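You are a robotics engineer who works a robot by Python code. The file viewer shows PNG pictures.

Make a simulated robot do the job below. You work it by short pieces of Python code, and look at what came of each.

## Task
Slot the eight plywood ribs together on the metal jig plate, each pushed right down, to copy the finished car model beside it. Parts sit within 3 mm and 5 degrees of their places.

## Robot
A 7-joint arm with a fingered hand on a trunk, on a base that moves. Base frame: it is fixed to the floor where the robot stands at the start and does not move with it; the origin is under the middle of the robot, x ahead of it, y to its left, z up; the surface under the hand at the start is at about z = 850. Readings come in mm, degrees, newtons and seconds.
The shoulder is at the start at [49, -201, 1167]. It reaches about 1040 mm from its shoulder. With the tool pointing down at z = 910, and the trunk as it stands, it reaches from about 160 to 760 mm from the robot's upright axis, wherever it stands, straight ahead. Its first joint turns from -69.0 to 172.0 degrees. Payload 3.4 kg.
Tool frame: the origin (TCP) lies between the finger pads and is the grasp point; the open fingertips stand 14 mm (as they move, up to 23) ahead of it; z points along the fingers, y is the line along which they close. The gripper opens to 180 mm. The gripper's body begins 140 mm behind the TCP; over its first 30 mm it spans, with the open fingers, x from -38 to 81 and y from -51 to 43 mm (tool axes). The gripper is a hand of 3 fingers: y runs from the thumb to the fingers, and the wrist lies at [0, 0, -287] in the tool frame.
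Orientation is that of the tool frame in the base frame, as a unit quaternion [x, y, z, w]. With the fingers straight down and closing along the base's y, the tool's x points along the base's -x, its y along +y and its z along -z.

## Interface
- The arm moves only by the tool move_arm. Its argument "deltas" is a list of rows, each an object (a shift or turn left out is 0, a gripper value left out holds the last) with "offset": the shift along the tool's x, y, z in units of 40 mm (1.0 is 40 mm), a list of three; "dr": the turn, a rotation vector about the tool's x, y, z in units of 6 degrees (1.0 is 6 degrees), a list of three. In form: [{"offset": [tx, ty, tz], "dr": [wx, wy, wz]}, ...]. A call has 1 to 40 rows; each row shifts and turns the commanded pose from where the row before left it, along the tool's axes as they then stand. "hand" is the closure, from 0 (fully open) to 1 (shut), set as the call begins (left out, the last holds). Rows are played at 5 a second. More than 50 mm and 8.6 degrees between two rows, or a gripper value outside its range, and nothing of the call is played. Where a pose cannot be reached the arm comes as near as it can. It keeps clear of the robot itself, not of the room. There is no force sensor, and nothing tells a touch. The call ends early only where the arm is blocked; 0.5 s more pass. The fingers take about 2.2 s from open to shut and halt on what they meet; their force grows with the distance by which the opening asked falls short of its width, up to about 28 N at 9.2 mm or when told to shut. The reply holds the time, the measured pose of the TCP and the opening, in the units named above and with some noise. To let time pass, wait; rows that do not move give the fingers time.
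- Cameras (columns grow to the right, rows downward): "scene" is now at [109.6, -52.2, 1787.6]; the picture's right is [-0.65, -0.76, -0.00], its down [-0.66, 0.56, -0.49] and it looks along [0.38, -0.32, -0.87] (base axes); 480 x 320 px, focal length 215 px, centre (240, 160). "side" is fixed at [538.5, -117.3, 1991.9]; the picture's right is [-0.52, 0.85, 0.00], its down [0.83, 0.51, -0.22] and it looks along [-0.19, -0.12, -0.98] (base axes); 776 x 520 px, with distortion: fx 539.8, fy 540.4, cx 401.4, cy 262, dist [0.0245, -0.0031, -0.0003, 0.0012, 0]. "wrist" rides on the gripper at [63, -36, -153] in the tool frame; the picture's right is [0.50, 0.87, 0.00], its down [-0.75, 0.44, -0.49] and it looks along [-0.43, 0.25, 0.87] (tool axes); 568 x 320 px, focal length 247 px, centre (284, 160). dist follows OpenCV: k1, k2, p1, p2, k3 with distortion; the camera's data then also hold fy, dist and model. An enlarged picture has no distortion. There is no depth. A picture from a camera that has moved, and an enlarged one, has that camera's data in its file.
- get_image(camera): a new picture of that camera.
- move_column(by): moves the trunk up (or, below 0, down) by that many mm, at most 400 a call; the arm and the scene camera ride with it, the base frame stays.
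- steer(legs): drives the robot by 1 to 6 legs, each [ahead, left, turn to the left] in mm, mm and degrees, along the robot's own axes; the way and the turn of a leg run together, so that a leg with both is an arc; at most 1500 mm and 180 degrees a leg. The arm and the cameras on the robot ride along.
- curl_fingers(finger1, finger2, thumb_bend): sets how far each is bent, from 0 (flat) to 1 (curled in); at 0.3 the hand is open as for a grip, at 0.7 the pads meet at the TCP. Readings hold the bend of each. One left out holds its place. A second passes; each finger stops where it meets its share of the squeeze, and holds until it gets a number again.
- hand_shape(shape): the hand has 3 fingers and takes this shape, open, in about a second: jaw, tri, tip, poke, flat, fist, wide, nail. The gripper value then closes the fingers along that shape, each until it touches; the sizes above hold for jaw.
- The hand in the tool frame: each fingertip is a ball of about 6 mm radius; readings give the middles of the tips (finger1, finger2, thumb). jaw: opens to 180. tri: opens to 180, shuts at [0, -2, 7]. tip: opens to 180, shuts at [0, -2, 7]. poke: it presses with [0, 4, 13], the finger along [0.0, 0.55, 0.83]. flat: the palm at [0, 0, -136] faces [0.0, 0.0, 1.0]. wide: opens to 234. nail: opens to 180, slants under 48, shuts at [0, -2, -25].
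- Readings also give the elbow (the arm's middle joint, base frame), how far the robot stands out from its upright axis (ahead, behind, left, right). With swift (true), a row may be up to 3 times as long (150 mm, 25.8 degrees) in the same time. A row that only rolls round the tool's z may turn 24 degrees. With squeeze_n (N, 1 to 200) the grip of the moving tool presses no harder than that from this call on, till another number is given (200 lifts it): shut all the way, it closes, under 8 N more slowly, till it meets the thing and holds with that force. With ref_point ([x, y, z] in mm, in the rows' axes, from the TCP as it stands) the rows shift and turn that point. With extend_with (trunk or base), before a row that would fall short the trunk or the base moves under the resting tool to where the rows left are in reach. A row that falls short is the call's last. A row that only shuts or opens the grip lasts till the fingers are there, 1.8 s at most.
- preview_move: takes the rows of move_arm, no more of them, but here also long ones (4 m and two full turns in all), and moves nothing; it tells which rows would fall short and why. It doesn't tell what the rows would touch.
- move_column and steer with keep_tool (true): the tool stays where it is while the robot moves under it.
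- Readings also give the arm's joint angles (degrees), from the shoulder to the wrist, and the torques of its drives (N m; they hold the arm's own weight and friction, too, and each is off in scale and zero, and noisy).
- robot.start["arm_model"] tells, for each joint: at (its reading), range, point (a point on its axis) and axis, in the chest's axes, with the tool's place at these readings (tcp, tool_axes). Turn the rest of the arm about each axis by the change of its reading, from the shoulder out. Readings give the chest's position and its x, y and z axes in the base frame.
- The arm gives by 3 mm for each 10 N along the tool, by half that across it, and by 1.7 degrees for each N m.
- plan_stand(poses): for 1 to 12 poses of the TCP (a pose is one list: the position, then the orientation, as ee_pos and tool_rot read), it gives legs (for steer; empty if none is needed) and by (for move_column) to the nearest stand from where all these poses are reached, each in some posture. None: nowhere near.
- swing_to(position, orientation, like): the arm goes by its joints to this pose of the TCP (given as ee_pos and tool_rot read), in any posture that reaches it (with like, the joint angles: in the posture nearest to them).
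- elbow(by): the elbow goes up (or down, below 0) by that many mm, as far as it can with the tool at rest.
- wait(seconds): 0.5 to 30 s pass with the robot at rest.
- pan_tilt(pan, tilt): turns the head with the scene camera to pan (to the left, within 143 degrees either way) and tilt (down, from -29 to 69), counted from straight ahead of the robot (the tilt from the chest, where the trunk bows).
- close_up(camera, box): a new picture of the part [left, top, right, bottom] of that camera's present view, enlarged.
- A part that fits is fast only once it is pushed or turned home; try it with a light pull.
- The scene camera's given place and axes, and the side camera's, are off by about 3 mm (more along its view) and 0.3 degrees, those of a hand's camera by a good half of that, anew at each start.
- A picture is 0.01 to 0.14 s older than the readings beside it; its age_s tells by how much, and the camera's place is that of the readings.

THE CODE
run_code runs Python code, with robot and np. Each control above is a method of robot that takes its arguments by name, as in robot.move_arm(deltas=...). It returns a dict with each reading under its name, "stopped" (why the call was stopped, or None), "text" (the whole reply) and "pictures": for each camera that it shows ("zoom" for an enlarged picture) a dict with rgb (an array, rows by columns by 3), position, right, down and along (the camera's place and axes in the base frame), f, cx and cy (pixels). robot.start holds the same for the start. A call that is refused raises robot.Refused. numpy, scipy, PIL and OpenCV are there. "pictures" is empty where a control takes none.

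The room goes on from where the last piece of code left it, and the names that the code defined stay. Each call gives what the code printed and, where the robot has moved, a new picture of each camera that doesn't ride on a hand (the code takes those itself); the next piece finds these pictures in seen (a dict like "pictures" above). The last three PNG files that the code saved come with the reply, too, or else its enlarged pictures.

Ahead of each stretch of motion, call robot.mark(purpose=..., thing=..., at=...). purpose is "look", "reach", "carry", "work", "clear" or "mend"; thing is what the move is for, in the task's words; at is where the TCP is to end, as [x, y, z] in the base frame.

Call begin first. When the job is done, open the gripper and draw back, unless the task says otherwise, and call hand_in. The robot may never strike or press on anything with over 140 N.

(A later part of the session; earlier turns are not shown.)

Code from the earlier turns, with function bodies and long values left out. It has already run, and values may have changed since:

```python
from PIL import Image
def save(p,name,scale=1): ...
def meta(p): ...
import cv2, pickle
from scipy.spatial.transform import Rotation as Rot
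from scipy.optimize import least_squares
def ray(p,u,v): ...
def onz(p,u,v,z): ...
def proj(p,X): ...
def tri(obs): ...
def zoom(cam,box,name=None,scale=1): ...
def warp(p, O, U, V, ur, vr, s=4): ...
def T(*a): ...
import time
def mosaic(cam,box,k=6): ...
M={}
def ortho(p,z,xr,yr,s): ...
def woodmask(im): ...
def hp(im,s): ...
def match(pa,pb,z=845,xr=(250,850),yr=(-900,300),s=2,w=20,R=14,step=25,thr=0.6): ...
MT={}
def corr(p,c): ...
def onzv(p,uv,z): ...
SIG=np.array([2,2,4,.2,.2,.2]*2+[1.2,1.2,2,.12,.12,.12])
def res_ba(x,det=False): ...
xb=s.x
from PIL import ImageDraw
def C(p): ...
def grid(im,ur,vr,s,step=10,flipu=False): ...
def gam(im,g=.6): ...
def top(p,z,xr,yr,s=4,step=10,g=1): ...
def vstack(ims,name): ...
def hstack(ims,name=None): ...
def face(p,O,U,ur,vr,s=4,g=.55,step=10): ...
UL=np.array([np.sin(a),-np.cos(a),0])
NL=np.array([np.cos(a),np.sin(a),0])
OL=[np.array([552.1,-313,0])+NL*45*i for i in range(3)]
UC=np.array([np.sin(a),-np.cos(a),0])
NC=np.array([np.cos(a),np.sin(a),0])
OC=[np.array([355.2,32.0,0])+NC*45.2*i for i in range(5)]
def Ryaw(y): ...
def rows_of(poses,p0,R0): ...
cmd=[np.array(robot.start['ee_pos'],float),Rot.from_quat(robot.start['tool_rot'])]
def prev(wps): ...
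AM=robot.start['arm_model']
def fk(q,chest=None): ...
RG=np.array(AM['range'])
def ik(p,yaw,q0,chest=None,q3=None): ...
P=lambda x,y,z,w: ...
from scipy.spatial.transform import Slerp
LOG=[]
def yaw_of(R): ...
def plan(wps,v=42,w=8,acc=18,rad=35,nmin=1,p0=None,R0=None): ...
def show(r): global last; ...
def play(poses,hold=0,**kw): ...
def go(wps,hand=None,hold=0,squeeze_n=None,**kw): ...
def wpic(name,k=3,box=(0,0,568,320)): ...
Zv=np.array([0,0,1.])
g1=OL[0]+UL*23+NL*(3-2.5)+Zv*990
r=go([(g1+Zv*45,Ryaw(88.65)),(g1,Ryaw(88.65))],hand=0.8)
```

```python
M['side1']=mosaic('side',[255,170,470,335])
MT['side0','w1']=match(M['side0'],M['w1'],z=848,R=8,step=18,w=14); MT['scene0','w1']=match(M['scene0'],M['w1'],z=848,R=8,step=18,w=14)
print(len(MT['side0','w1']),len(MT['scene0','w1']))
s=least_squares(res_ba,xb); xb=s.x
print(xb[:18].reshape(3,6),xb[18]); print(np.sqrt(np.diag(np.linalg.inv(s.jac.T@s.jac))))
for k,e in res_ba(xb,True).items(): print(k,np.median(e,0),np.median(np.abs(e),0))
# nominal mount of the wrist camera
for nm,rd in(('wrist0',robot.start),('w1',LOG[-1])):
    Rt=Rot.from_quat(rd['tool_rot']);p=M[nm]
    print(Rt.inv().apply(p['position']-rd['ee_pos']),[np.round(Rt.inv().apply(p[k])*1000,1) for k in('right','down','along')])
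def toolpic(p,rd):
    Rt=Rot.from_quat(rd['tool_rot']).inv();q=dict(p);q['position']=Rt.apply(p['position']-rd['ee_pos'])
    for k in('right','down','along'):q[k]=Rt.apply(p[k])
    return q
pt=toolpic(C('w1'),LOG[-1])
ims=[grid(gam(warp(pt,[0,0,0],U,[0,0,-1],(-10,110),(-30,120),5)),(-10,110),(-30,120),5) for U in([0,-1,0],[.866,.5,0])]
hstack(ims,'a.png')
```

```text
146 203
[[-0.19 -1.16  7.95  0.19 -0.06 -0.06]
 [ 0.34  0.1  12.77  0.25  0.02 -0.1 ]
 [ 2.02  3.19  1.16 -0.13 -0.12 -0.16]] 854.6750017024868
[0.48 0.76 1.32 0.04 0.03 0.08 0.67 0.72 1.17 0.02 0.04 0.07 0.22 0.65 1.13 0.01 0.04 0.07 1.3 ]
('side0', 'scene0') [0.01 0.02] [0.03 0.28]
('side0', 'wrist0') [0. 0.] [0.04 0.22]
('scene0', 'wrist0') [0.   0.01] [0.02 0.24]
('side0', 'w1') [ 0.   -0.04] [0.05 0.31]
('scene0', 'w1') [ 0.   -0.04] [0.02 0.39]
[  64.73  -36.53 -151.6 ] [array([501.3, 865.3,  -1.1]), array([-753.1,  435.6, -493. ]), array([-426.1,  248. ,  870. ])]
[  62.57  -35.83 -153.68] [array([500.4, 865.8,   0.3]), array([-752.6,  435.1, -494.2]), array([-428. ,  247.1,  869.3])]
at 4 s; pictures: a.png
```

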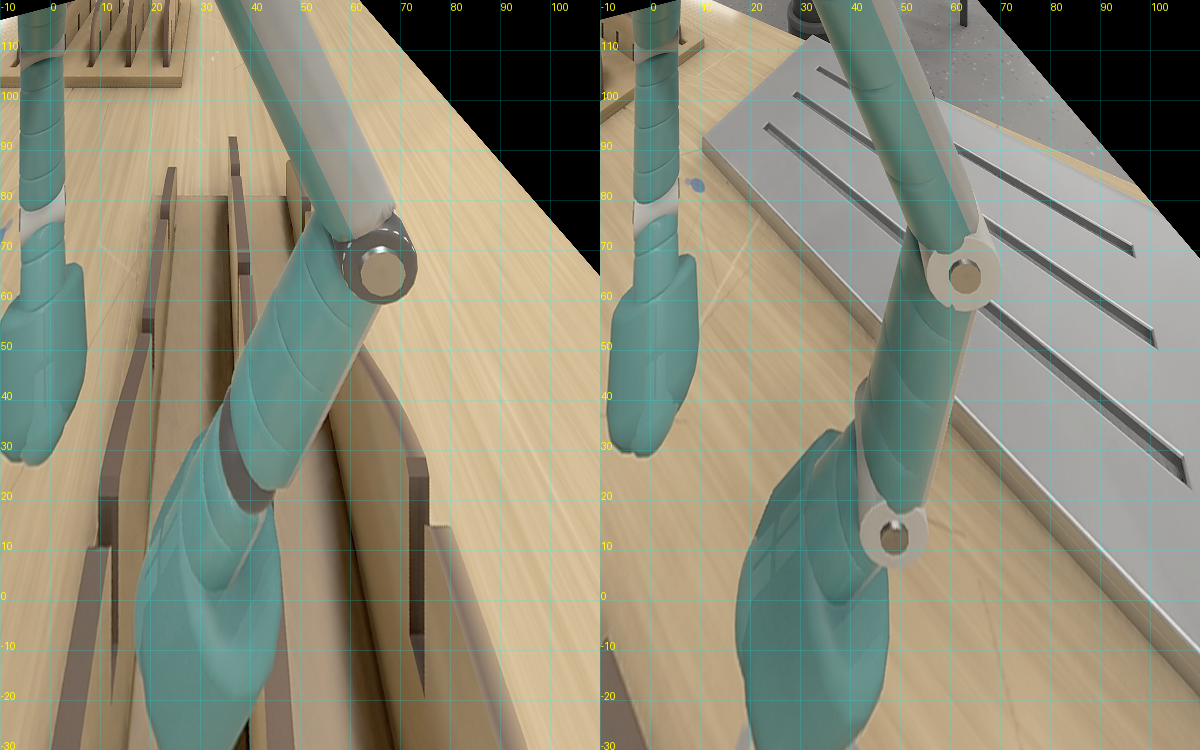

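```python
for i in range(4):
    r=robot.get_image(camera='wrist'); p=r['pictures']['wrist']; print({k:v for k,v in r.items() if k not in('pictures',)},p['position'],p['along']*1000,p['age_s'])
for i in range(3):
    r=robot.wait(seconds=0.5); p=robot.get_image(camera='wrist')['pictures']['wrist']; print(r['t'],r['ee_pos'],r['tool_rot'],r['joint angles'],r['chest position'],r['fingertips'],p['position'],p['along']*1000, fk(r['joint angles'],(r['chest position'],r['chest axes']))[0])
print(M['w1']['position'],M['w1']['psd'])
```

```text
{'stopped': None, 'text': 'taken', 'taken': ''} [ 584.4 -399.5 1144.7] [-237.3  435.9 -868.1] 0.044
{'stopped': None, 'text': 'taken', 'taken': ''} [ 584.4 -399.5 1144.7] [-237.3  435.9 -868.1] 0.044
{'stopped': None, 'text': 'taken', 'taken': ''} [ 584.4 -399.5 1144.7] [-237.3  435.9 -868.1] 0.044
{'stopped': None, 'text': 'taken', 'taken': ''} [ 584.4 -399.5 1144.7] [-237.3  435.9 -868.1] 0.044
4.8 [549.7, -336.1, 991.3] [-0.699, 0.715, 0.001, 0.001] [-31.9, 131.0, 27.7, 90.9, -57.6, 74.5, 20.6] [32.1, -6.4, 1169.1] [[20.7, 11.7, 8.0], [-21.2, 12.5, 8.6], [-0.1, -24.5, 7.0]] [ 584.1 -399.9 1144.9] [-237.5  436.  -868. ] [ 546.83 -331.06  994.35]
5.3 [549.7, -336.1, 991.4] [-0.699, 0.715, 0.001, 0.001] [-31.9, 131.0, 27.8, 90.9, -57.6, 74.5, 20.6] [32.1, -6.4, 1169.1] [[20.7, 11.7, 8.0], [-21.2, 12.5, 8.6], [-0.1, -24.5, 7.0]] [ 584.1 -399.9 1144.9] [-237.3  436.1 -868. ] [ 547.18 -330.49  994.91]
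5.8 [549.7, -336.1, 991.3] [-0.699, 0.715, 0.001, 0.001] [-31.9, 131.0, 27.8, 90.9, -57.6, 74.5, 20.6] [32.1, -6.4, 1169.1] [[20.7, 11.7, 8.0], [-21.2, 12.5, 8.6], [-0.1, -24.5, 7.0]] [ 584.1 -399.9 1144.9] [-237.4  436.1 -868. ] [ 547.18 -330.49  994.91]
[ 584.4 -399.5 1144.7] [0. 0. 0.]
at 6 s; pictures: scene, side
```

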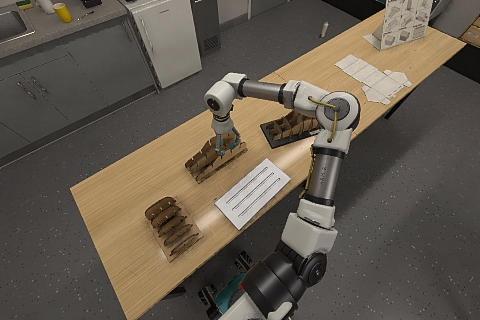

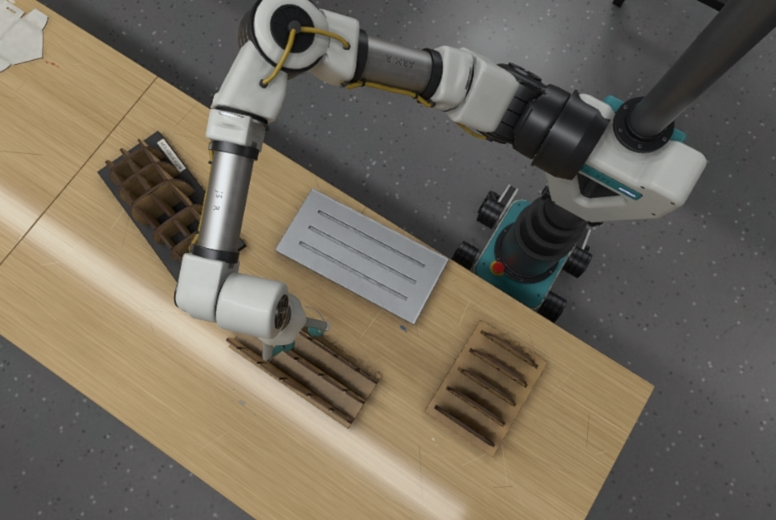

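```python
ZT=850.
PP=['wrist0','w1']
def cams_of(x):
    o={'side0':corr(M['side0'],x[0:6]),'scene0':corr(M['scene0'],x[6:12])}
    for i,k in enumerate(PP): o[k]=corr(M[k],x[12:18]+x[18+6*i:24+6*i])
    return o
def res_ba(x,det=False):
    out=[x[:18]/SIG,x[18:]/np.tile([1.2,1.2,1.2,.08,.08,.08],len(PP))]; D={}; cs=cams_of(x)
    for (a,b),m in MT.items():
        e=(onzv(cs[a],[q[0] for q in m],ZT)-onzv(cs[b],[q[1] for q in m],ZT))[:,:2]
        D[a,b]=e; r=(e/np.array([.1,.4])).ravel(); out.append(np.sign(r)*np.sqrt(np.log1p(r*r))*.8)
    return D if det else np.concatenate(out)
s=least_squares(res_ba,np.r_[xb[:18],np.zeros(12)]); xb=s.x
print(xb.reshape(-1,6))
for k,e in res_ba(xb,True).items(): print(k,np.median(e,0),np.median(np.abs(e),0))
K=cams_of(xb); K['side1']=corr(M['side1'],xb[:6])
for k in K: print(k,K[k]['position']-M[k]['position'])
# finger tips against the picture
pt=toolpic(corr(M['w1'],xb[12:18]),M['w1']['rd']); I=Image.fromarray(gam(pt['rgb'],.7)); d=ImageDraw.Draw(I)
for t in M['w1']['rd']['fingertips']:
    q=proj(pt,t); rr=6*pt['f']/np.dot(np.array(t)-pt['position'],pt['along']); d.ellipse([q[0]-rr,q[1]-rr,q[0]+rr,q[1]+rr],outline='red')
I.crop((600,250,1100,620)).resize((1000,740),Image.LANCZOS).save('a.png')
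vstack([top(K[k],865,(280,410),(-480,-180),4) for k in('side1','scene0','w1')],'b.png')
```

```text
[[ 0.88 -1.44  0.65  0.16 -0.11 -0.16]
 [ 1.45  0.95  6.95  0.27 -0.04 -0.19]
 [ 0.38  0.98  0.94 -0.1  -0.07 -0.21]
 [ 0.13  1.53 -0.12 -0.03 -0.02 -0.05]
 [ 0.26 -0.55  0.46 -0.01 -0.01 -0.05]]
('side0', 'scene0') [0.   0.02] [0.03 0.29]
('side0', 'wrist0') [-0. -0.] [0.04 0.22]
('scene0', 'wrist0') [0. 0.] [0.02 0.24]
('side0', 'w1') [-0.   -0.02] [0.05 0.32]
('scene0', 'w1') [ 0.   -0.03] [0.02 0.41]
side0 [-1.78 -0.05 -0.31]
scene0 [ 1.06 -2.77 -6.52]
wrist0 [1.98 1.73 0.52]
w1 [-1.07  0.63 -1.  ]
side1 [-1.78 -0.05 -0.31]
at 6 s; pictures: a.png, b.png
```

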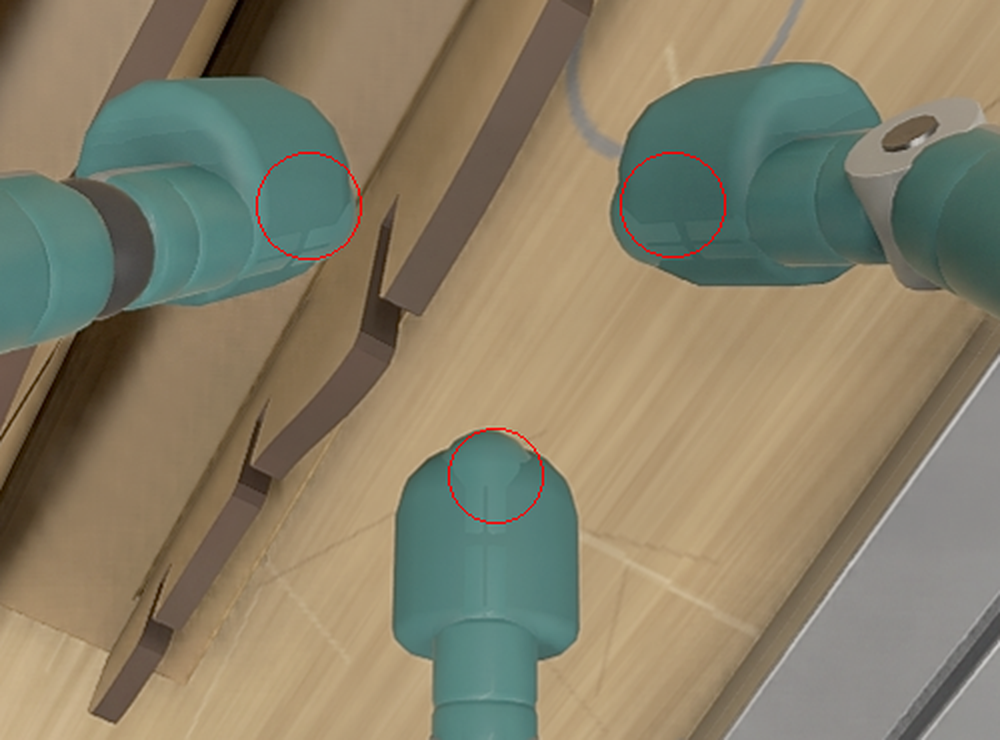

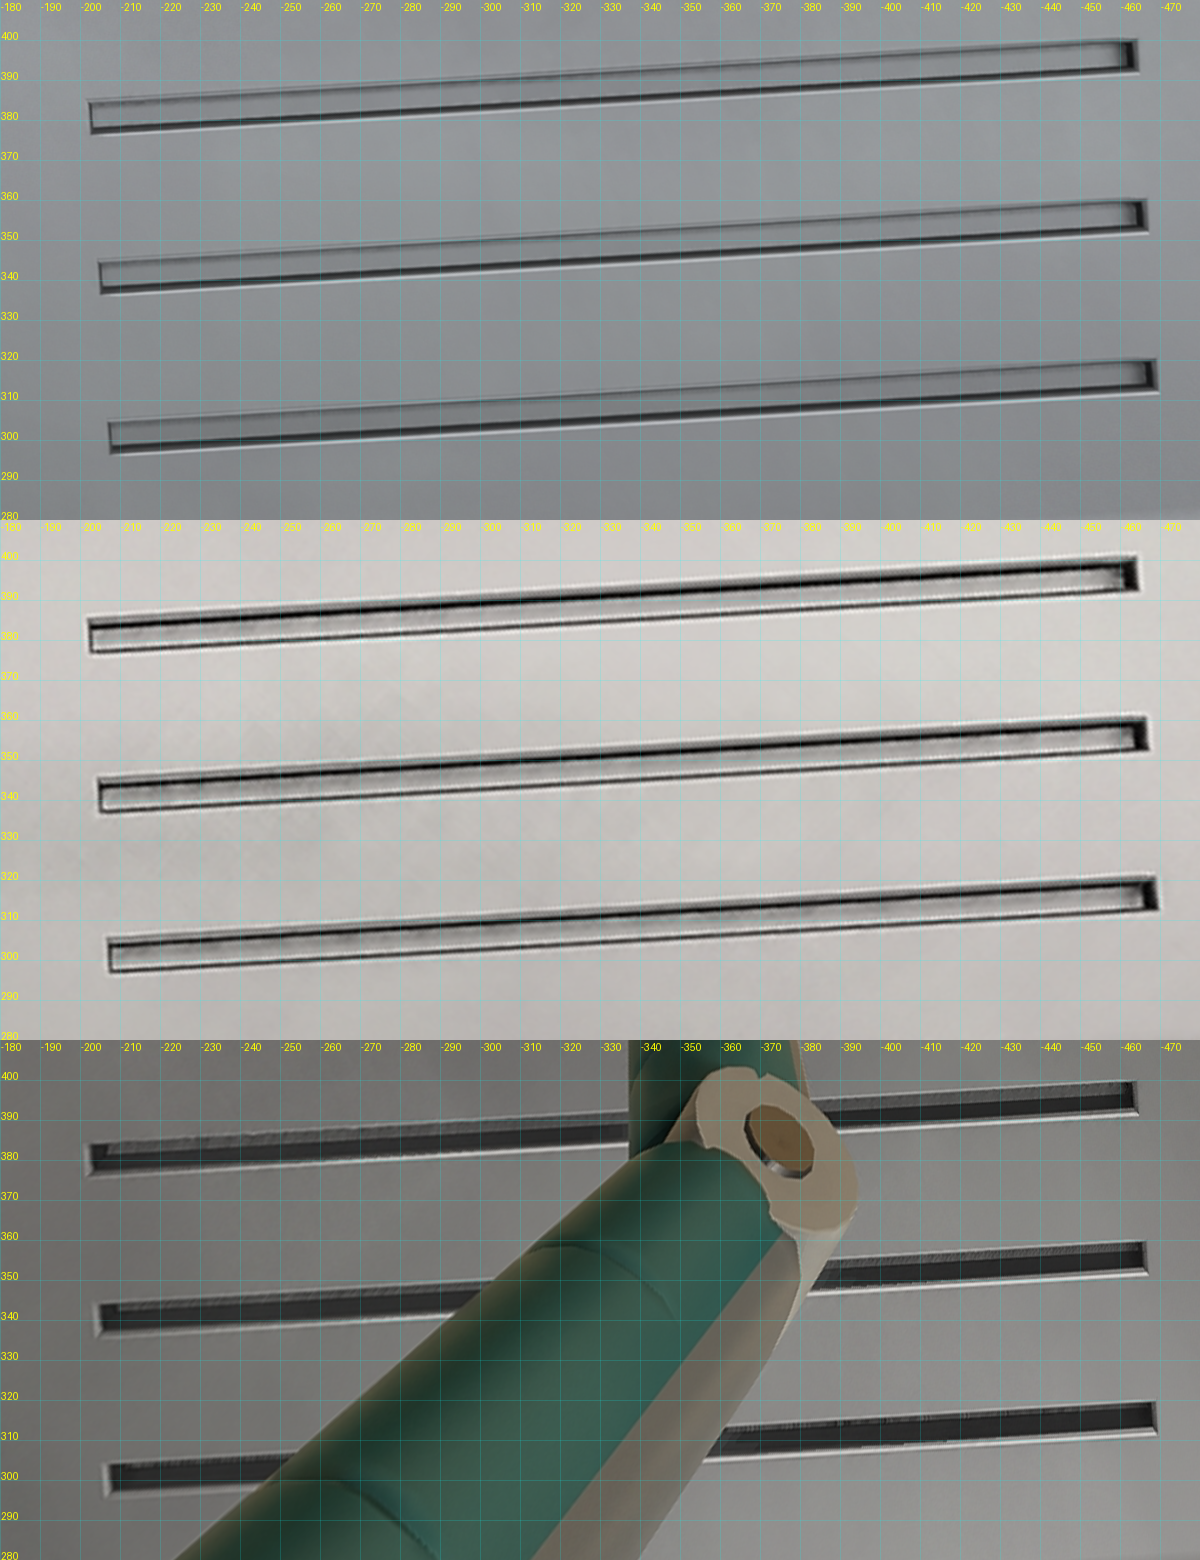

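```python
from scipy.ndimage import map_coordinates, gaussian_filter1d
MOUNT=xb[12:18].copy(); MOUNT[0]+=1.0
KN=np.array([-150,-145,-140,-130,-120,-110,-100,-80,-60,-50,-40,-30,-20,-10,-4.5,4.5,15,25,35,45,51,60,80,104,112,125,135,140,145,150.])
KH=np.array([20,28,33,37.5,40.5,42.7,45.3,50.2,55,58.5,65,73,81,88.3,91.3,93,93.4,92.8,90,86,83.5,80.5,74.5,67.5,65.5,62,57.5,52.5,45,36])
SH={'side':dict(kind='L',kh=KH.copy(),su=np.array([-105.3,-55.3,0,55.2,108.3]),sb=np.array([22.5,28.5,46.7,41.5,33.3]),sw=6.3,t=6.,tab=8.,half=150.,tl=130.),
    'mid':dict(kind='L',kh=KH*1.078,su=np.array([-105.3,-55.3,0,55.2,108.3]),sb=np.array([25.8,32,50.2,45,37]),sw=6.3,t=6.,tab=8.,half=150.,tl=130.)}
for i,(a,H,d) in enumerate([(56.5,49.5,21.5),(62,60,28),(59.5,72.5,34.5),(63.5,88.5,42.5),(65.5,99,47.5)]):
    SH['c%d'%i]=dict(kind='C',a=a,H=H,n=4.,m=4.,sp=40.3,sb=np.array([d,d+3.3]),sw=6.3,t=6.)
def outline(s):
    """ccw polygon in (u,h) and a flag per segment: use as an edge"""
    w=s['sw']/2;P=[];F=[]
    def add(u,h,f=1):P.append((u,h));F.append(f)
    if s['kind']=='L':
        hf,tl,tab=s['half'],s['tl'],s['tab']; kn=KN*hf/150; tp=lambda u:np.interp(u,kn,s['kh'])
        add(-hf,0);add(-tl,0);add(-tl,-tab);add(tl,-tab);add(tl,0);add(hf,0)
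        lo=[108.3,55.2,0,-55.3,-105.3];j=4
        for k in range(len(KN)-1,-1,-1):
            if j>=0 and KN[k]<lo[4-j]:
                c=s['su'][j];F[-1]=0
                add(c+w,tp(c+w)-4);add(c+w,s['sb'][j]);add(c-w,s['sb'][j]);add(c-w,tp(c-w)-4,0);j-=1
            add(kn[k],s['kh'][k])
    else:
        add(-s['a'],0)
        for c,d in((-s['sp'],s['sb'][0]),(0,s['sb'][1]),(s['sp'],s['sb'][0])):
            add(c-w-1.3,0,0);add(c-w,4);add(c-w,d);add(c+w,d);add(c+w,4,0);add(c+w+1.3,0)
        ph=np.linspace(0,np.pi,33)[:-1]; ph=ph-0.2*np.sin(4*ph)
        for t in ph: add(s['a']*np.sign(np.cos(t))*abs(np.cos(t))**(2/s['n']),s['H']*abs(np.sin(t))**(2/s['m']))
    return np.array(P),np.array(F)
# a rib's pose: origin (middle of its foot line), R with columns (u, n, h)
def mkpose(o,yaw): return [np.array(o,float),Rot.from_euler('z',yaw-90,degrees=True)]
def toW(T,u,n,h): return T[0]+T[1].apply(np.stack([u,n+0*u,h],-1))
def inprism(s,T,cam,X):
    P,_=outline(s); im=np.zeros((600,1400),'uint8'); cv2.fillPoly(im,[np.round((P+[170,20])*4).astype('int32')],1); im=cv2.erode(im,np.ones((3,3),'uint8'))
    c=T[1].inv().apply(cam-T[0]);x=T[1].inv().apply(X-T[0]);occ=np.zeros(len(X),bool)
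    L=np.linalg.norm(x-c,axis=1)
    for n in np.linspace(-2.8,2.8,15):
        t=(n-c[1])/(x[:,1]-c[1]+1e-9);q=c+t[:,None]*(x-c)
        i=np.clip(np.round((q[:,2]+20)*4),0,599).astype(int);j=np.clip(np.round((q[:,0]+170)*4),0,1399).astype(int)
        occ|=(t>0)&((1-t)*L>1.0)&(im[i,j]>0)
    return occ
def samples(s,T,p,others=(),zmin=0,step=2.0):
    P,F=outline(s);Q=np.roll(P,-1,0);c=T[1].inv().apply(p['position']-T[0]);S=[]
    for i in np.where(F)[0]:
        e=Q[i]-P[i];L=np.linalg.norm(e)
        if L<.8:continue
        n=max(1,int(L/step)); wall=np.dot([e[1],-e[0]],c[[0,2]]-(P[i]+Q[i])/2)>0
        for sg in(-1,1):
            if wall or sg*c[1]>s['t']/2: S+=[(i,(k+.5)/n,sg) for k in range(n)]
    S=np.array(S);X,_=spts(s,T,S);ok=X[:,2]>zmin
    for s2,T2 in[(s,T)]+list(others): ok&=~inprism(s2,T2,p['position'],X)
    q=proj(p,X);h,w=p['rgb'].shape[:2]
    ok&=(q[:,0]>15)&(q[:,0]<w-15)&(q[:,1]>15)&(q[:,1]<h-15)&((X-p['position'])@p['along']>20)
    S=S[ok];q=q[ok].astype(int)
    if 'hm' not in p:
        hs=cv2.cvtColor(cv2.GaussianBlur(p['rgb'],(0,0),1.5),cv2.COLOR_RGB2HSV)
        p['hm']=cv2.dilate((((hs[...,0]>45)&(hs[...,0]<100)&(hs[...,1]>60))|(p['rgb'].max(2)==0)).astype('uint8'),np.ones((9,9),'uint8'))
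    return S[p['hm'][q[:,1],q[:,0]]==0]
def spts(s,T,S):
    P,_=outline(s);Q=np.roll(P,-1,0);i=S[:,0].astype(int);a=P[i]+(Q[i]-P[i])*S[:,1:2];e=Q[i]-P[i];e/=np.linalg.norm(e,axis=1)[:,None]
    n=S[:,2]*s['t']/2
    return toW(T,a[:,0],n,a[:,1]),toW(T,a[:,0]+e[:,0]*.3,n,a[:,1]+e[:,1]*.3)
def search(p,X,X2,rng):
    q=proj(p,X);t=proj(p,X2)-q;t/=np.linalg.norm(t,axis=1)[:,None]+1e-9;n=np.stack([t[:,1],-t[:,0]],1)
    sc=p['f']/((X-p['position'])@p['along'])
    if 'lg' not in p: p['lg']=cv2.GaussianBlur(np.log(p['rgb'].astype('float32')+12),(0,0),.7)
    Rr=np.maximum(rng*sc,2.0);k=np.arange(-int(Rr.max())-3,int(Rr.max())+3.1,.25)
    pr=0
    for o in(-1.5,0,1.5):
        pts=q[:,None]+k[None,:,None]*n[:,None]+o*t[:,None]-.5
        pr=pr+cv2.remap(p['lg'],pts[...,0].astype('float32'),pts[...,1].astype('float32'),cv2.INTER_LINEAR)/3
    g=np.linalg.norm(gaussian_filter1d(pr,2,axis=1,order=1),axis=2)*4
    pk=(g>np.roll(g,1,1))&(g>=np.roll(g,-1,1))&(np.abs(k)[None]<=Rr[:,None])&(g>.035)
    scv=np.where(pk,np.sqrt(g)*np.exp(-.5*(k[None]/Rr[:,None]*1.2)**2),0);j=scv.argmax(1);ok=scv.max(1)>0
    j=np.clip(j,1,len(k)-2);r=np.arange(len(j));dd=(g[r,j-1]-g[r,j+1])/(2*(g[r,j-1]-2*g[r,j]+g[r,j+1])-1e-9)
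    return q+n*(k[j]+.25*np.clip(dd,-1,1))[:,None],n,ok,sc
rob=lambda r:np.sign(r)*np.sqrt(np.log1p(r*r))
def fit(items,pics,free=(),rngs=(2.5,1.5,1,.6),sig=(5,5,5,3,3,3),others=(),zmin=0,verb=True):
    """items: list of [shape name, pose]; free: list of (shape name,key,sigma)"""
    T0=[[T[0].copy(),T[1]] for _,T in items]; v0=[np.atleast_1d(np.array(SH[n][k],float)).copy() for n,k,_ in free]
    x=np.zeros(6*len(items)+sum(len(v) for v in v0)); sg=np.r_[np.tile(sig,len(items)),[s for (n,k,s),v in zip(free,v0) for _ in v]]
    def unpack(x):
        j=6*len(items)
        for (n,k,_),v in zip(free,v0):
            z=v+x[j:j+len(v)];j+=len(v);SH[n][k]=z if len(v)>1 else float(z[0])
        return [[T[0]+T[1].apply(x[6*i:6*i+3]),T[1]*Rot.from_rotvec(np.radians(x[6*i+3:6*i+6]))] for i,T in enumerate(T0)]
    for rng in rngs:
        Ts=unpack(x);ob=[]
        for i,(n,_) in enumerate(items):
            oth=[(SH[m],Ts[j]) for j,(m,_) in enumerate(items) if j!=i]+[(SH[m],T) for m,T in others]
            for ip,p in enumerate(pics):
                S=samples(SH[n],Ts[i],p,oth,zmin)
                if len(S)<3:continue
                q,nn,ok,sc=search(p,*spts(SH[n],Ts[i],S),rng);ob.append((i,n,p,S[ok],q[ok],nn[ok],sc[ok],ip,len(S)))
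        def res(x,det=False):
            Ts=unpack(x);E=[((proj(p,spts(SH[n],Ts[i],S)[0])-q)*nn).sum(1) for i,n,p,S,q,nn,sc,_,_ in ob]
            if det:return E
            return np.concatenate([x/sg]+[rob(e/(.35+rng*.2*o[6]))*.6 for e,o in zip(E,ob)])
        so=least_squares(res,x,max_nfev=25);x=so.x
    E=res(x,True);Ts=unpack(x)
    if verb:
        print('  fit',[(o[0],o[7],len(e),o[8],round(float(np.median(np.abs(e/o[6]))),2)) for e,o in zip(E,ob) if len(e)])
        if len(items)==1: print('  sd',np.sqrt(np.diag(np.linalg.inv(so.jac.T@so.jac)))[:6])
    return Ts
def pstr(T):
    e=(Rot.from_euler('z',90,degrees=True)*T[1]).as_euler('ZYX',degrees=True); return '%s yaw %.2f pitch %.2f roll %.2f'%(T[0],*e)
def overlay(p,items,scale=1,pad=40,others=(),zmin=0,extra=None,box=None,g=.65):
    qs=[]
    for i,(n,T) in enumerate(items):
        oth=[(SH[m],T2) for j,(m,T2) in enumerate(items) if j!=i]+[(SH[m],T2) for m,T2 in others]
        S=samples(SH[n],T,p,oth,zmin,1.5)
        if len(S):qs.append(proj(p,spts(SH[n],T,S)[0]))
    q=np.concatenate(qs);h,w=p['rgb'].shape[:2]
    b=box or (int(max(0,q[:,0].min()-pad)),int(max(0,q[:,1].min()-pad)),int(min(w,q[:,0].max()+pad)),int(min(h,q[:,1].max()+pad)))
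    I=Image.fromarray(gam(p['rgb'],g)).crop(b);I=I.resize((int(I.width*scale),int(I.height*scale)),Image.LANCZOS);d=ImageDraw.Draw(I)
    for qq,col in((q,'lime'),)+(((proj(p,extra),'red'),) if extra is not None else ()):
        for u,v in (qq-b[:2])*scale:d.ellipse([u-1.2,v-1.2,u+.4,v+.4],fill=col)
    return I
RK={}
sh=np.array([.6,.5,0])
its=[['side',mkpose(OL[0]+NL*3+UL*1.2+Zv*862+sh,-1.45)],['side',mkpose(OL[1]+NL*3+UL*1.2+Zv*862+sh,178.55)],['mid',mkpose(OL[2]+NL*3+UL*1.2+Zv*862+sh,-1.45)]]
pics=[K['wrist0'],K['scene0'],K['side0']]
t0=time.time()
Ts=fit(its,pics,zmin=863.5); its=[[n,T] for (n,_),T in zip(its,Ts)]
Ts=fit(its,pics,zmin=863.5,rngs=(1.2,.6),free=[(n,k,s) for n in('side','mid') for k,s in(('kh',.7),('su',.5),('sb',.5),('sw',.5),('t',.5),('half',.5))]); its=[[n,T] for (n,_),T in zip(its,Ts)]
print(time.time()-t0)
for i,(n,T) in enumerate(its): RK['L%d'%(i+1)]=[n,T]; print(pstr(T))
print(SH['side'],SH['mid'])
overlay(K['wrist0'],its,2,zmin=863).save('a.png'); overlay(K['w1'],its,1.8,zmin=863).save('b.png')
```

```text
fit [(0, 0, 524, 536, 0.13), (0, 1, 536, 542, 0.16), (0, 2, 516, 538, 0.1), (1, 0, 529, 534, 0.17), (1, 1, 551, 553, 0.22), (1, 2, 545, 546, 0.08), (2, 0, 516, 549, 0.31), (2, 1, 516, 526, 0.38), (2, 2, 533, 546, 0.13)]
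  fit [(0, 0, 525, 533, 0.08), (0, 1, 532, 538, 0.11), (0, 2, 516, 538, 0.06), (1, 0, 529, 531, 0.08), (1, 1, 548, 550, 0.14), (1, 2, 542, 543, 0.05), (2, 0, 538, 552, 0.1), (2, 1, 521, 531, 0.19), (2, 2, 533, 550, 0.07)]
10.055448532104492
[ 555.12 -313.15  861.6 ] yaw -1.28 pitch -0.26 roll -0.04
[ 600.01 -313.91  861.65] yaw 178.74 pitch -0.27 roll 0.09
[ 644.96 -315.01  861.71] yaw -1.27 pitch 0.03 roll -0.08
{'kind': 'L', 'kh': array([20.71, 27.85, 32.56, 36.94, 39.83, 42.27, 45.11, 49.66, 54.62, 58.44, 65.15, 73.73, 82.37, 89.21, 91.39, 92.7 , 93.25, 92.86, 90.08, 86.02, 83.48,
       80.65, 74.54, 67.1 , 64.53, 61.3 , 57.77, 54.52, 46.87, 35.64]), 'su': array([-105.01,  -54.93,    0.17,   55.17,  108.1 ]), 'sb': array([22.35, 28.46, 46.47, 41.24, 32.89]), 'sw': 6.383362932654896, 't': 5.897535569831204, 'tab': 8.0, 'half': 149.9185953660756, 'tl': 130.0} {'kind': 'L', 'kh': array([21.97, 31.18, 36.97, 41.38, 44.33, 46.55, 49.24, 53.59, 58.32, 62.71, 69.53, 79.13, 88.07, 95.3 , 97.84, 99.13, 99.55, 99.26, 96.43, 92.3 , 89.55,
       86.86, 80.87, 73.44, 70.99, 68.47, 62.78, 56.83, 48.8 , 39.48]), 'su': array([-104.94,  -55.  ,   -0.04,   54.94,  107.92]), 'sb': array([25.29, 31.6 , 49.7 , 44.51, 36.6 ]), 'sw': 6.503393017169598, 't': 5.7353858520385534, 'tab': 8.0, 'half': 149.99095142021872, 'tl': 130.0}
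at 6 s; pictures: a.png, b.png
```

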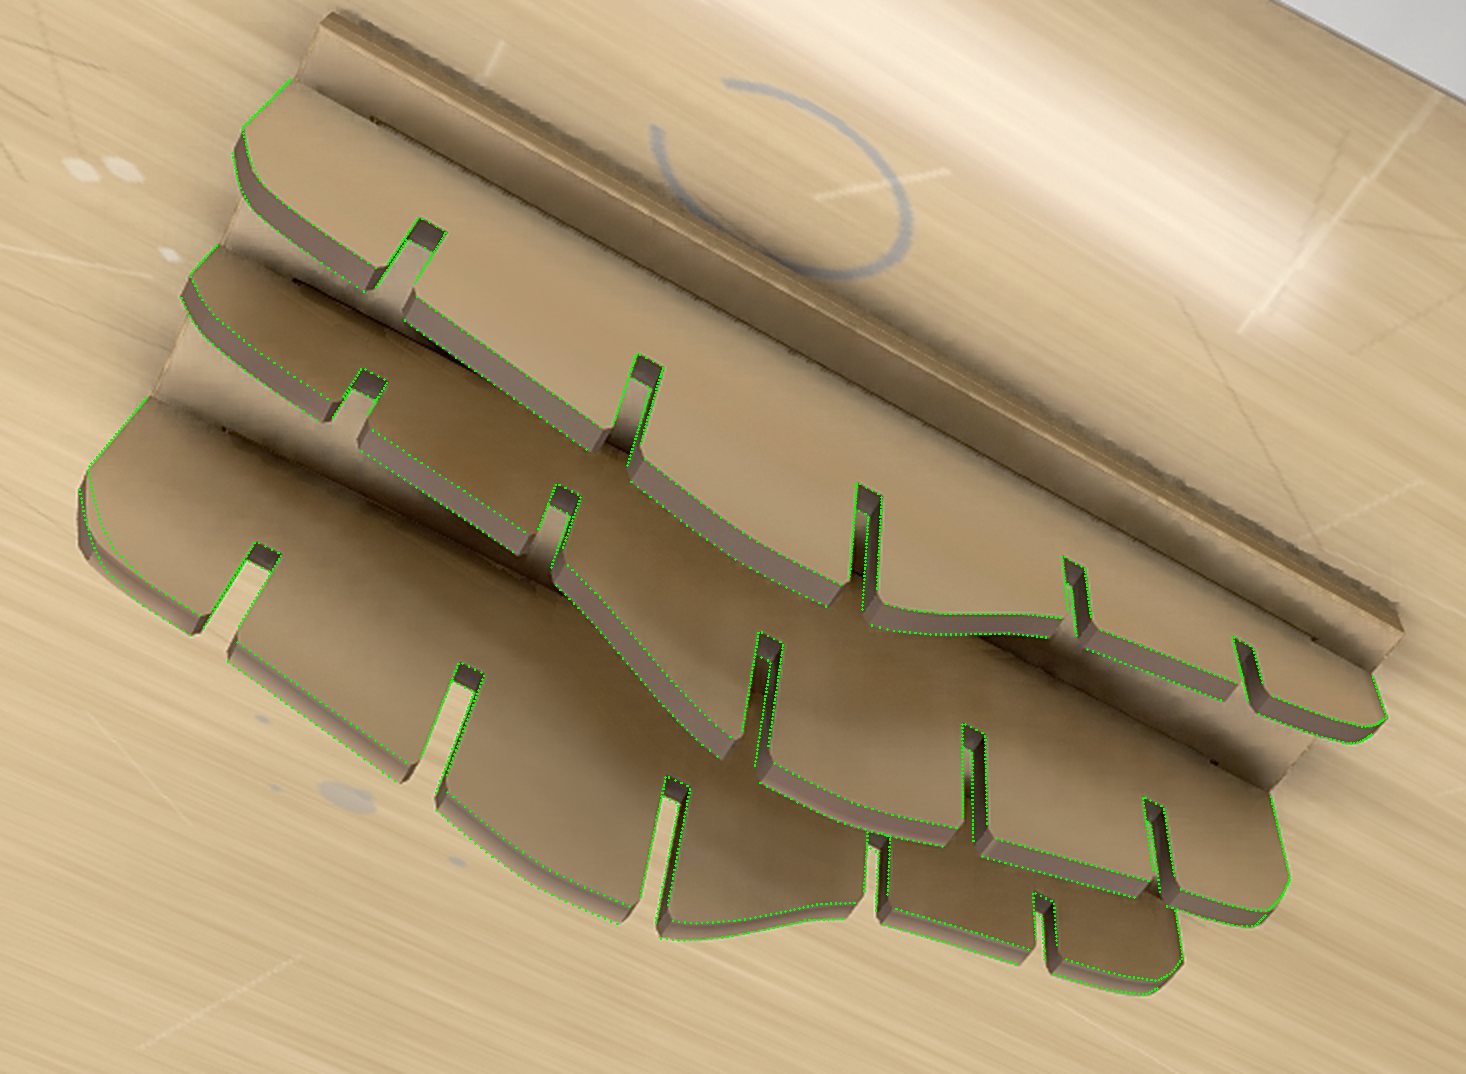

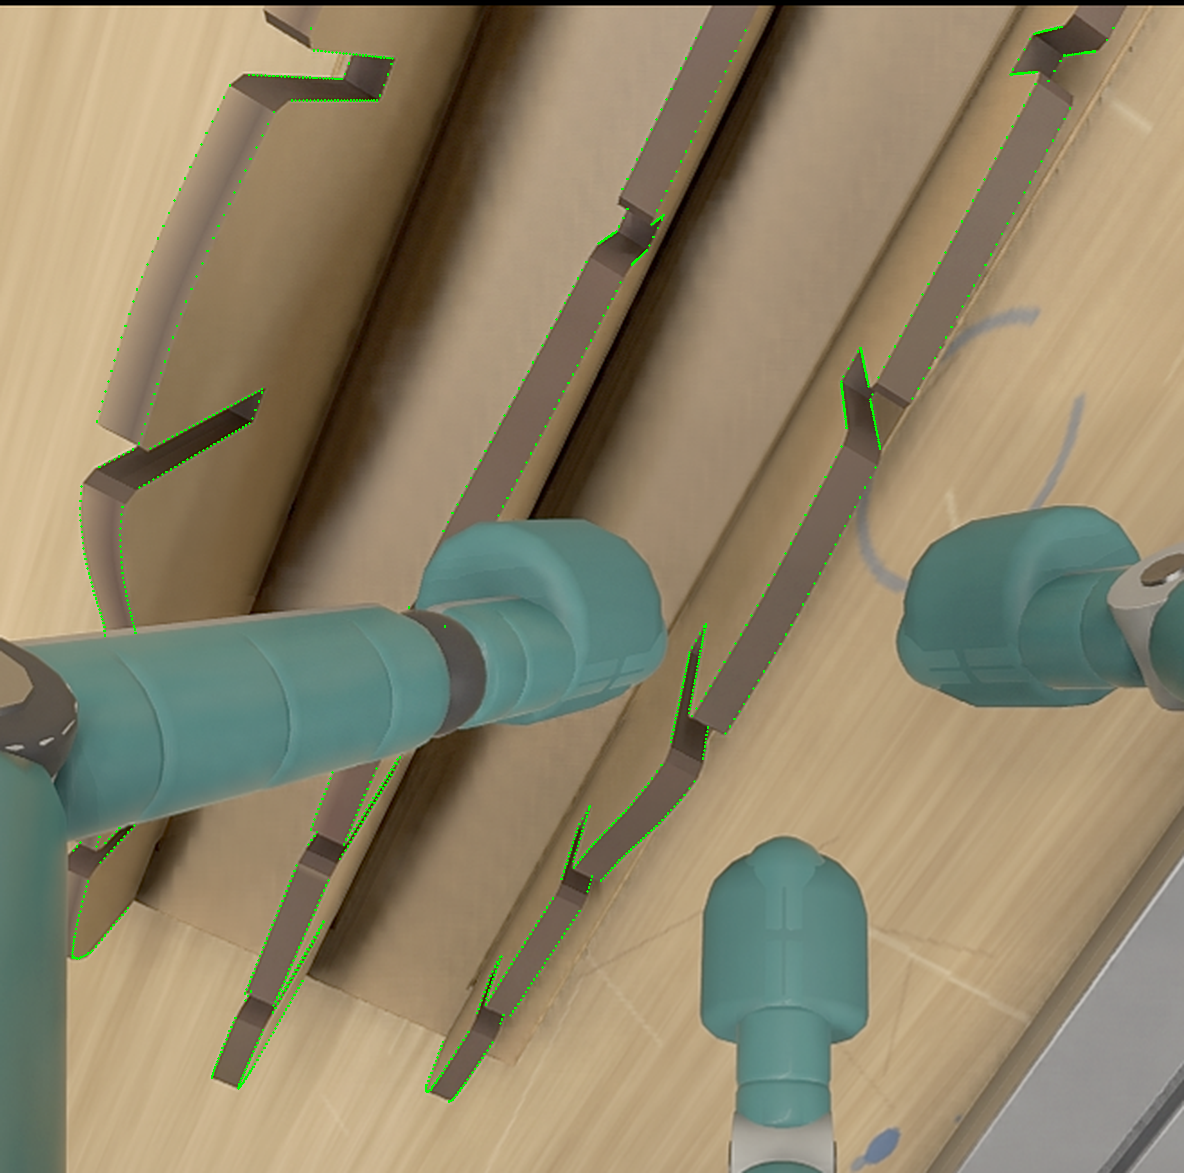

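```python
for n in('side','mid'): SH[n].update(su=np.array([-105,-55,0,55,108.]),t=5.95,half=150.,sw=6.4)
its=[['c%d'%i,mkpose(OC[i]+NC*3+UC*[-.7,-.3,-.2,0,0][i]+Zv*854+np.array([.5,1.2,0]),-1.45)] for i in range(5)]
for i in range(5): SH['c%d'%i].update(sw=6.4,t=5.95)
pics=[K['scene0'],K['side0'],K['w1']]
Ts=fit(its,pics,zmin=864,sig=(3,3,.3,1,.3,1),free=[('c%d'%i,k,s) for i in range(5) for k,s in(('a',1.5),('H',2),('n',.7),('m',.7),('sb',1),('sp',.3))]); its=[[n,T] for (n,_),T in zip(its,Ts)]
for i,(n,T) in enumerate(its): RK['C%d'%i]=[n,T]; print(pstr(T),SH[n])
hstack([overlay(K['scene0'],its,3,zmin=863),overlay(K['w1'],its,2.5,zmin=863)],'a.png')
# jig: frame like a long rib's (u along the groove, n across), origin on top at the middle
JG=dict(sp=40.3,L=131.2,w=4.2)
def jigpts(T,J=JG,step=2):
    A=[];B=[]
    for c in(-1,0,1):
        for sg in(-1,1):
            u=np.arange(-127,128,step*1.);A.append(np.c_[u,0*u+c*J['sp']+sg*J['w'],0*u]);B.append(A[-1]+[.3,0,0])
            n=np.linspace(-2.5,2.5,12)+c*J['sp'];A.append(np.c_[0*n+sg*J['L'],n,0*n]);B.append(A[-1]+[0,.3,0])
    return T[0]+T[1].apply(np.concatenate(A)),T[0]+T[1].apply(np.concatenate(B))
TJ=mkpose([348.7,-335.4,866],3.37)
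def jview(p,T,u,n,s=16):
    ur=(u-12,u+12);vr=(n-9,n+9)
    return grid(gam(warp(p,T[0],T[1].apply([1,0,0]),T[1].apply([0,1,0]),ur,vr,s),.8),ur,vr,s,2)
vstack([hstack([jview(K[k],TJ,u,n,14) for u,n in((-128,40.3),(128,40.3),(-128,-40.3),(128,-40.3))]) for k in('side1','scene0','wrist0','w1')],'b.png')
```

```text
fit [(0, 0, 167, 167, 0.06), (0, 1, 173, 174, 0.07), (0, 2, 10, 10, 0.14), (1, 0, 219, 219, 0.13), (1, 1, 217, 217, 0.05), (1, 2, 67, 73, 0.22), (2, 0, 261, 262, 0.19), (2, 1, 227, 248, 0.09), (2, 2, 151, 152, 0.2), (3, 0, 333, 333, 0.12), (3, 1, 306, 307, 0.08), (3, 2, 198, 198, 0.09), (4, 0, 369, 371, 0.18), (4, 1, 333, 333, 0.22), (4, 2, 229, 229, 0.27)]
[357.53  31.51 854.03] yaw -1.32 pitch -0.07 roll -0.23 {'kind': 'C', 'a': 56.00727995793054, 'H': 48.66606592705621, 'n': 3.7032317088366895, 'm': 3.3786399465049572, 'sp': 40.05455363788153, 'sb': array([22.03, 24.96]), 'sw': 6.4, 't': 5.95}
[402.63  30.47 854.03] yaw -1.37 pitch -0.20 roll -0.11 {'kind': 'C', 'a': 62.05216457052955, 'H': 60.19445811093058, 'n': 3.810125298752043, 'm': 3.3181758429089196, 'sp': 40.053857939087635, 'sb': array([28.54, 31.11]), 'sw': 6.4, 't': 5.95}
[447.64  29.55 853.98] yaw -1.37 pitch -0.04 roll -0.19 {'kind': 'C', 'a': 59.021186083141885, 'H': 72.72184786856775, 'n': 3.595373653412074, 'm': 3.3385391668578617, 'sp': 40.024825412095524, 'sb': array([34.37, 37.74]), 'sw': 6.4, 't': 5.95}
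[492.67  28.56 854.01] yaw -1.30 pitch 0.09 roll -0.09 {'kind': 'C', 'a': 62.8952404048125, 'H': 89.15621350360375, 'n': 3.3029646585207533, 'm': 3.5767315925614858, 'sp': 40.04977946192228, 'sb': array([42.63, 45.69]), 'sw': 6.4, 't': 5.95}
[538.31  27.62 853.95] yaw -1.35 pitch 0.17 roll 0.42 {'kind': 'C', 'a': 64.9781481941101, 'H': 99.62693639551546, 'n': 3.2246108226920276, 'm': 3.5668814138975415, 'sp': 40.163953522427676, 'sb': array([47.07, 50.58]), 'sw': 6.4, 't': 5.95}
at 6 s; pictures: b.png
```

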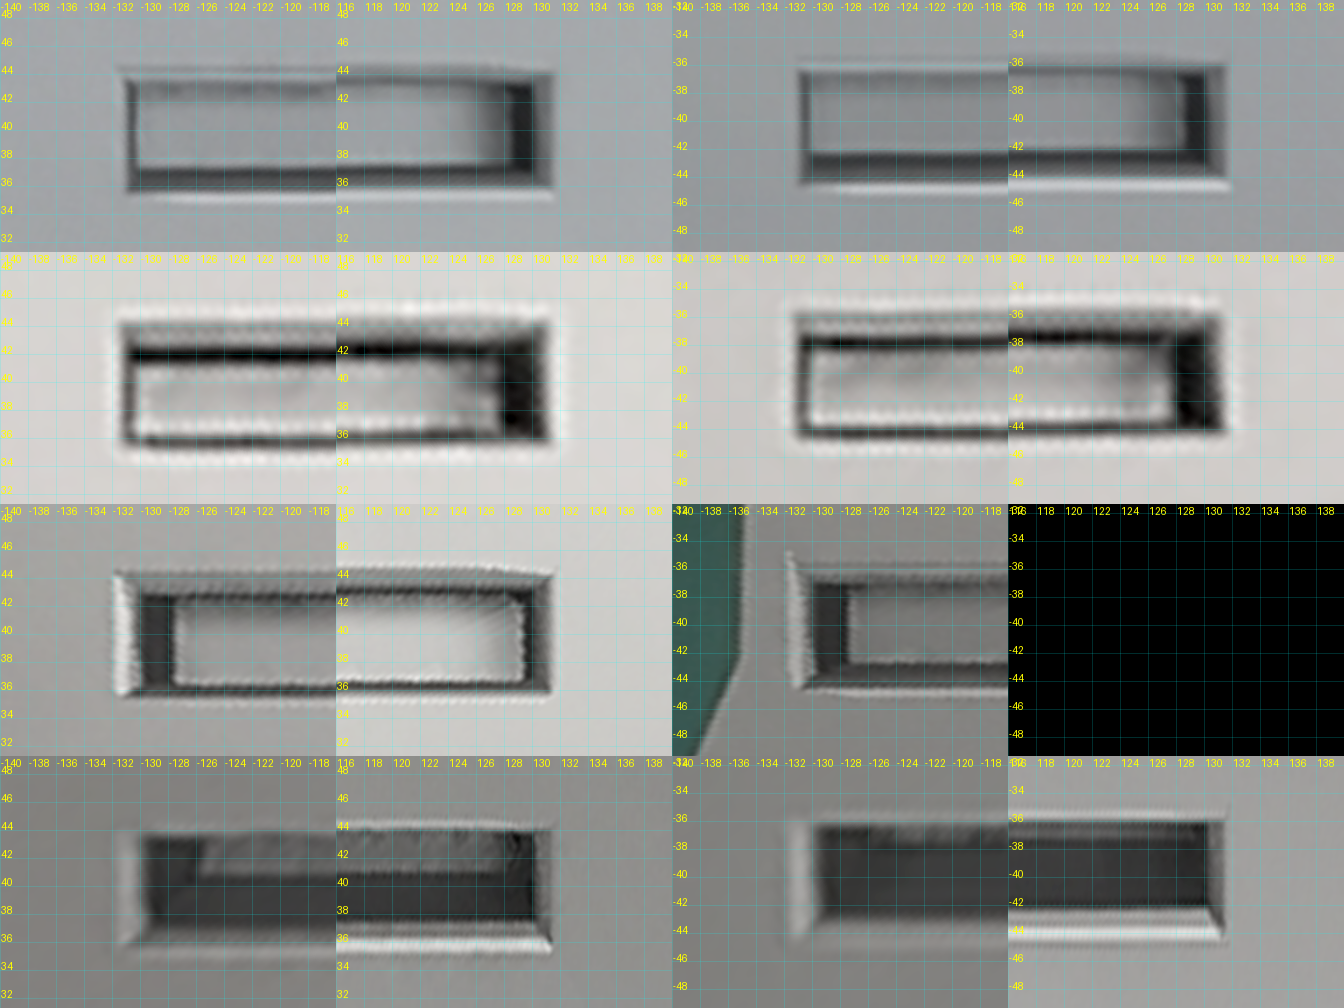

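```python
TJ=mkpose(TJ[0]+TJ[1].apply([-.35,-.05,0]),3.40); JG=dict(sp=40.,L=131.85,w=4.6)
for i in range(5): SH['c%d'%i]['sp']=40.
def camR(p): 
    u,_,vt=np.linalg.svd(np.array([p['right'],p['down'],p['along']]).T); return Rot.from_matrix(u@vt)
_p=toolpic(corr(M['w1'],MOUNT),M['w1']['rd']); MP,MR=_p['position'],camR(_p)
def tcp_map(p):
    R=camR(p)*MR.inv(); return p['position']-R.apply(MP),R
def loc(p,refs=('side0','scene0'),verb=True):
    """place a picture in the map by the table's texture"""
    c0={'wrist':xb[12:18],'scene':xb[6:12],'side':xb[:6]}[p['cam']]; q=corr(p,c0)
    ms=[(K[k],match(K[k],q,z=ZT,R=6,step=16,w=14,xr=(250,800),yr=(-750,300))) for k in refs]; ms=[(a,m) for a,m in ms if m]
    A=np.concatenate([onzv(a,[t[0] for t in m],ZT) for a,m in ms]); uv=np.array([t[1] for a,m in ms for t in m])
    def f(x,det=False):
        e=(onzv(corr(q,x),uv,ZT)-A)[:,:2]
        return e if det else np.r_[x/[2,2,2,.15,.15,.15],rob((e/[.1,.4]).ravel())*.7]
    s=least_squares(f,np.zeros(6))
    if verb: print('  loc',p['cam'],len(uv),s.x,'res',np.median(np.abs(f(s.x,True)),0),'sd',np.sqrt(np.diag(np.linalg.inv(s.jac.T@s.jac)))[:3])
    return corr(q,s.x)
pm,Rm=tcp_map(K['w1']); print('tcp in map',pm,'cmd',cmd[0],np.degrees((Rm*cmd[1].inv()).as_rotvec()))
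OFF=cmd[0]-pm
T=RK['L1'][1]
g=T[0]+T[1].apply([22,-4,0]); g[2]=946
robot.mark(purpose='reach',thing='near side rib',at=list(g))
r=go([(g+OFF+Zv*26,Ryaw(88.7)),(g+OFF,Ryaw(88.7))],hand=0.855,v=14,acc=7,rad=10)
K['w2']=loc(wpic('w2')); print(tcp_map(K['w2'])[0],g, toolpic(M['w2'],last)['position'])
overlay(K['w2'],[RK['L1'],RK['L2'],RK['L3']],1.5,zmin=863).save('a.png')
```

```text
tcp in map [ 550.8  -335.51  990.55] cmd [ 552.06 -336.01  990.  ] [ 0.19 -0.03  0.09]
t 7.3 stopped None ee [549.9, -334.6, 945.8] ee-cmd [-1.99  0.96  0.35] rot err [ 0.16 -0.    0.  ] yaw 88.7
  w 26.5 tips [[17.3, 10.4, 7.1], [-17.2, 9.5, 7.2], [0.5, -20.1, 7.3]] q [-35.4, 130.8, 26.4, 92.5, -59.3, 69.3, 21.6] chest [32.2, -6.4, 1169.1]
  loc wrist 361 [ 1.02 -0.68 -0.83 -0.03 -0.05 -0.08] res [0.03 0.54] sd [0.05 0.07 0.03]
[ 550.45 -335.24  946.  ] [ 550.63 -335.06  946.  ] [  62.37  -35.93 -153.48]
at 7 s; pictures: scene, side, a.png
```

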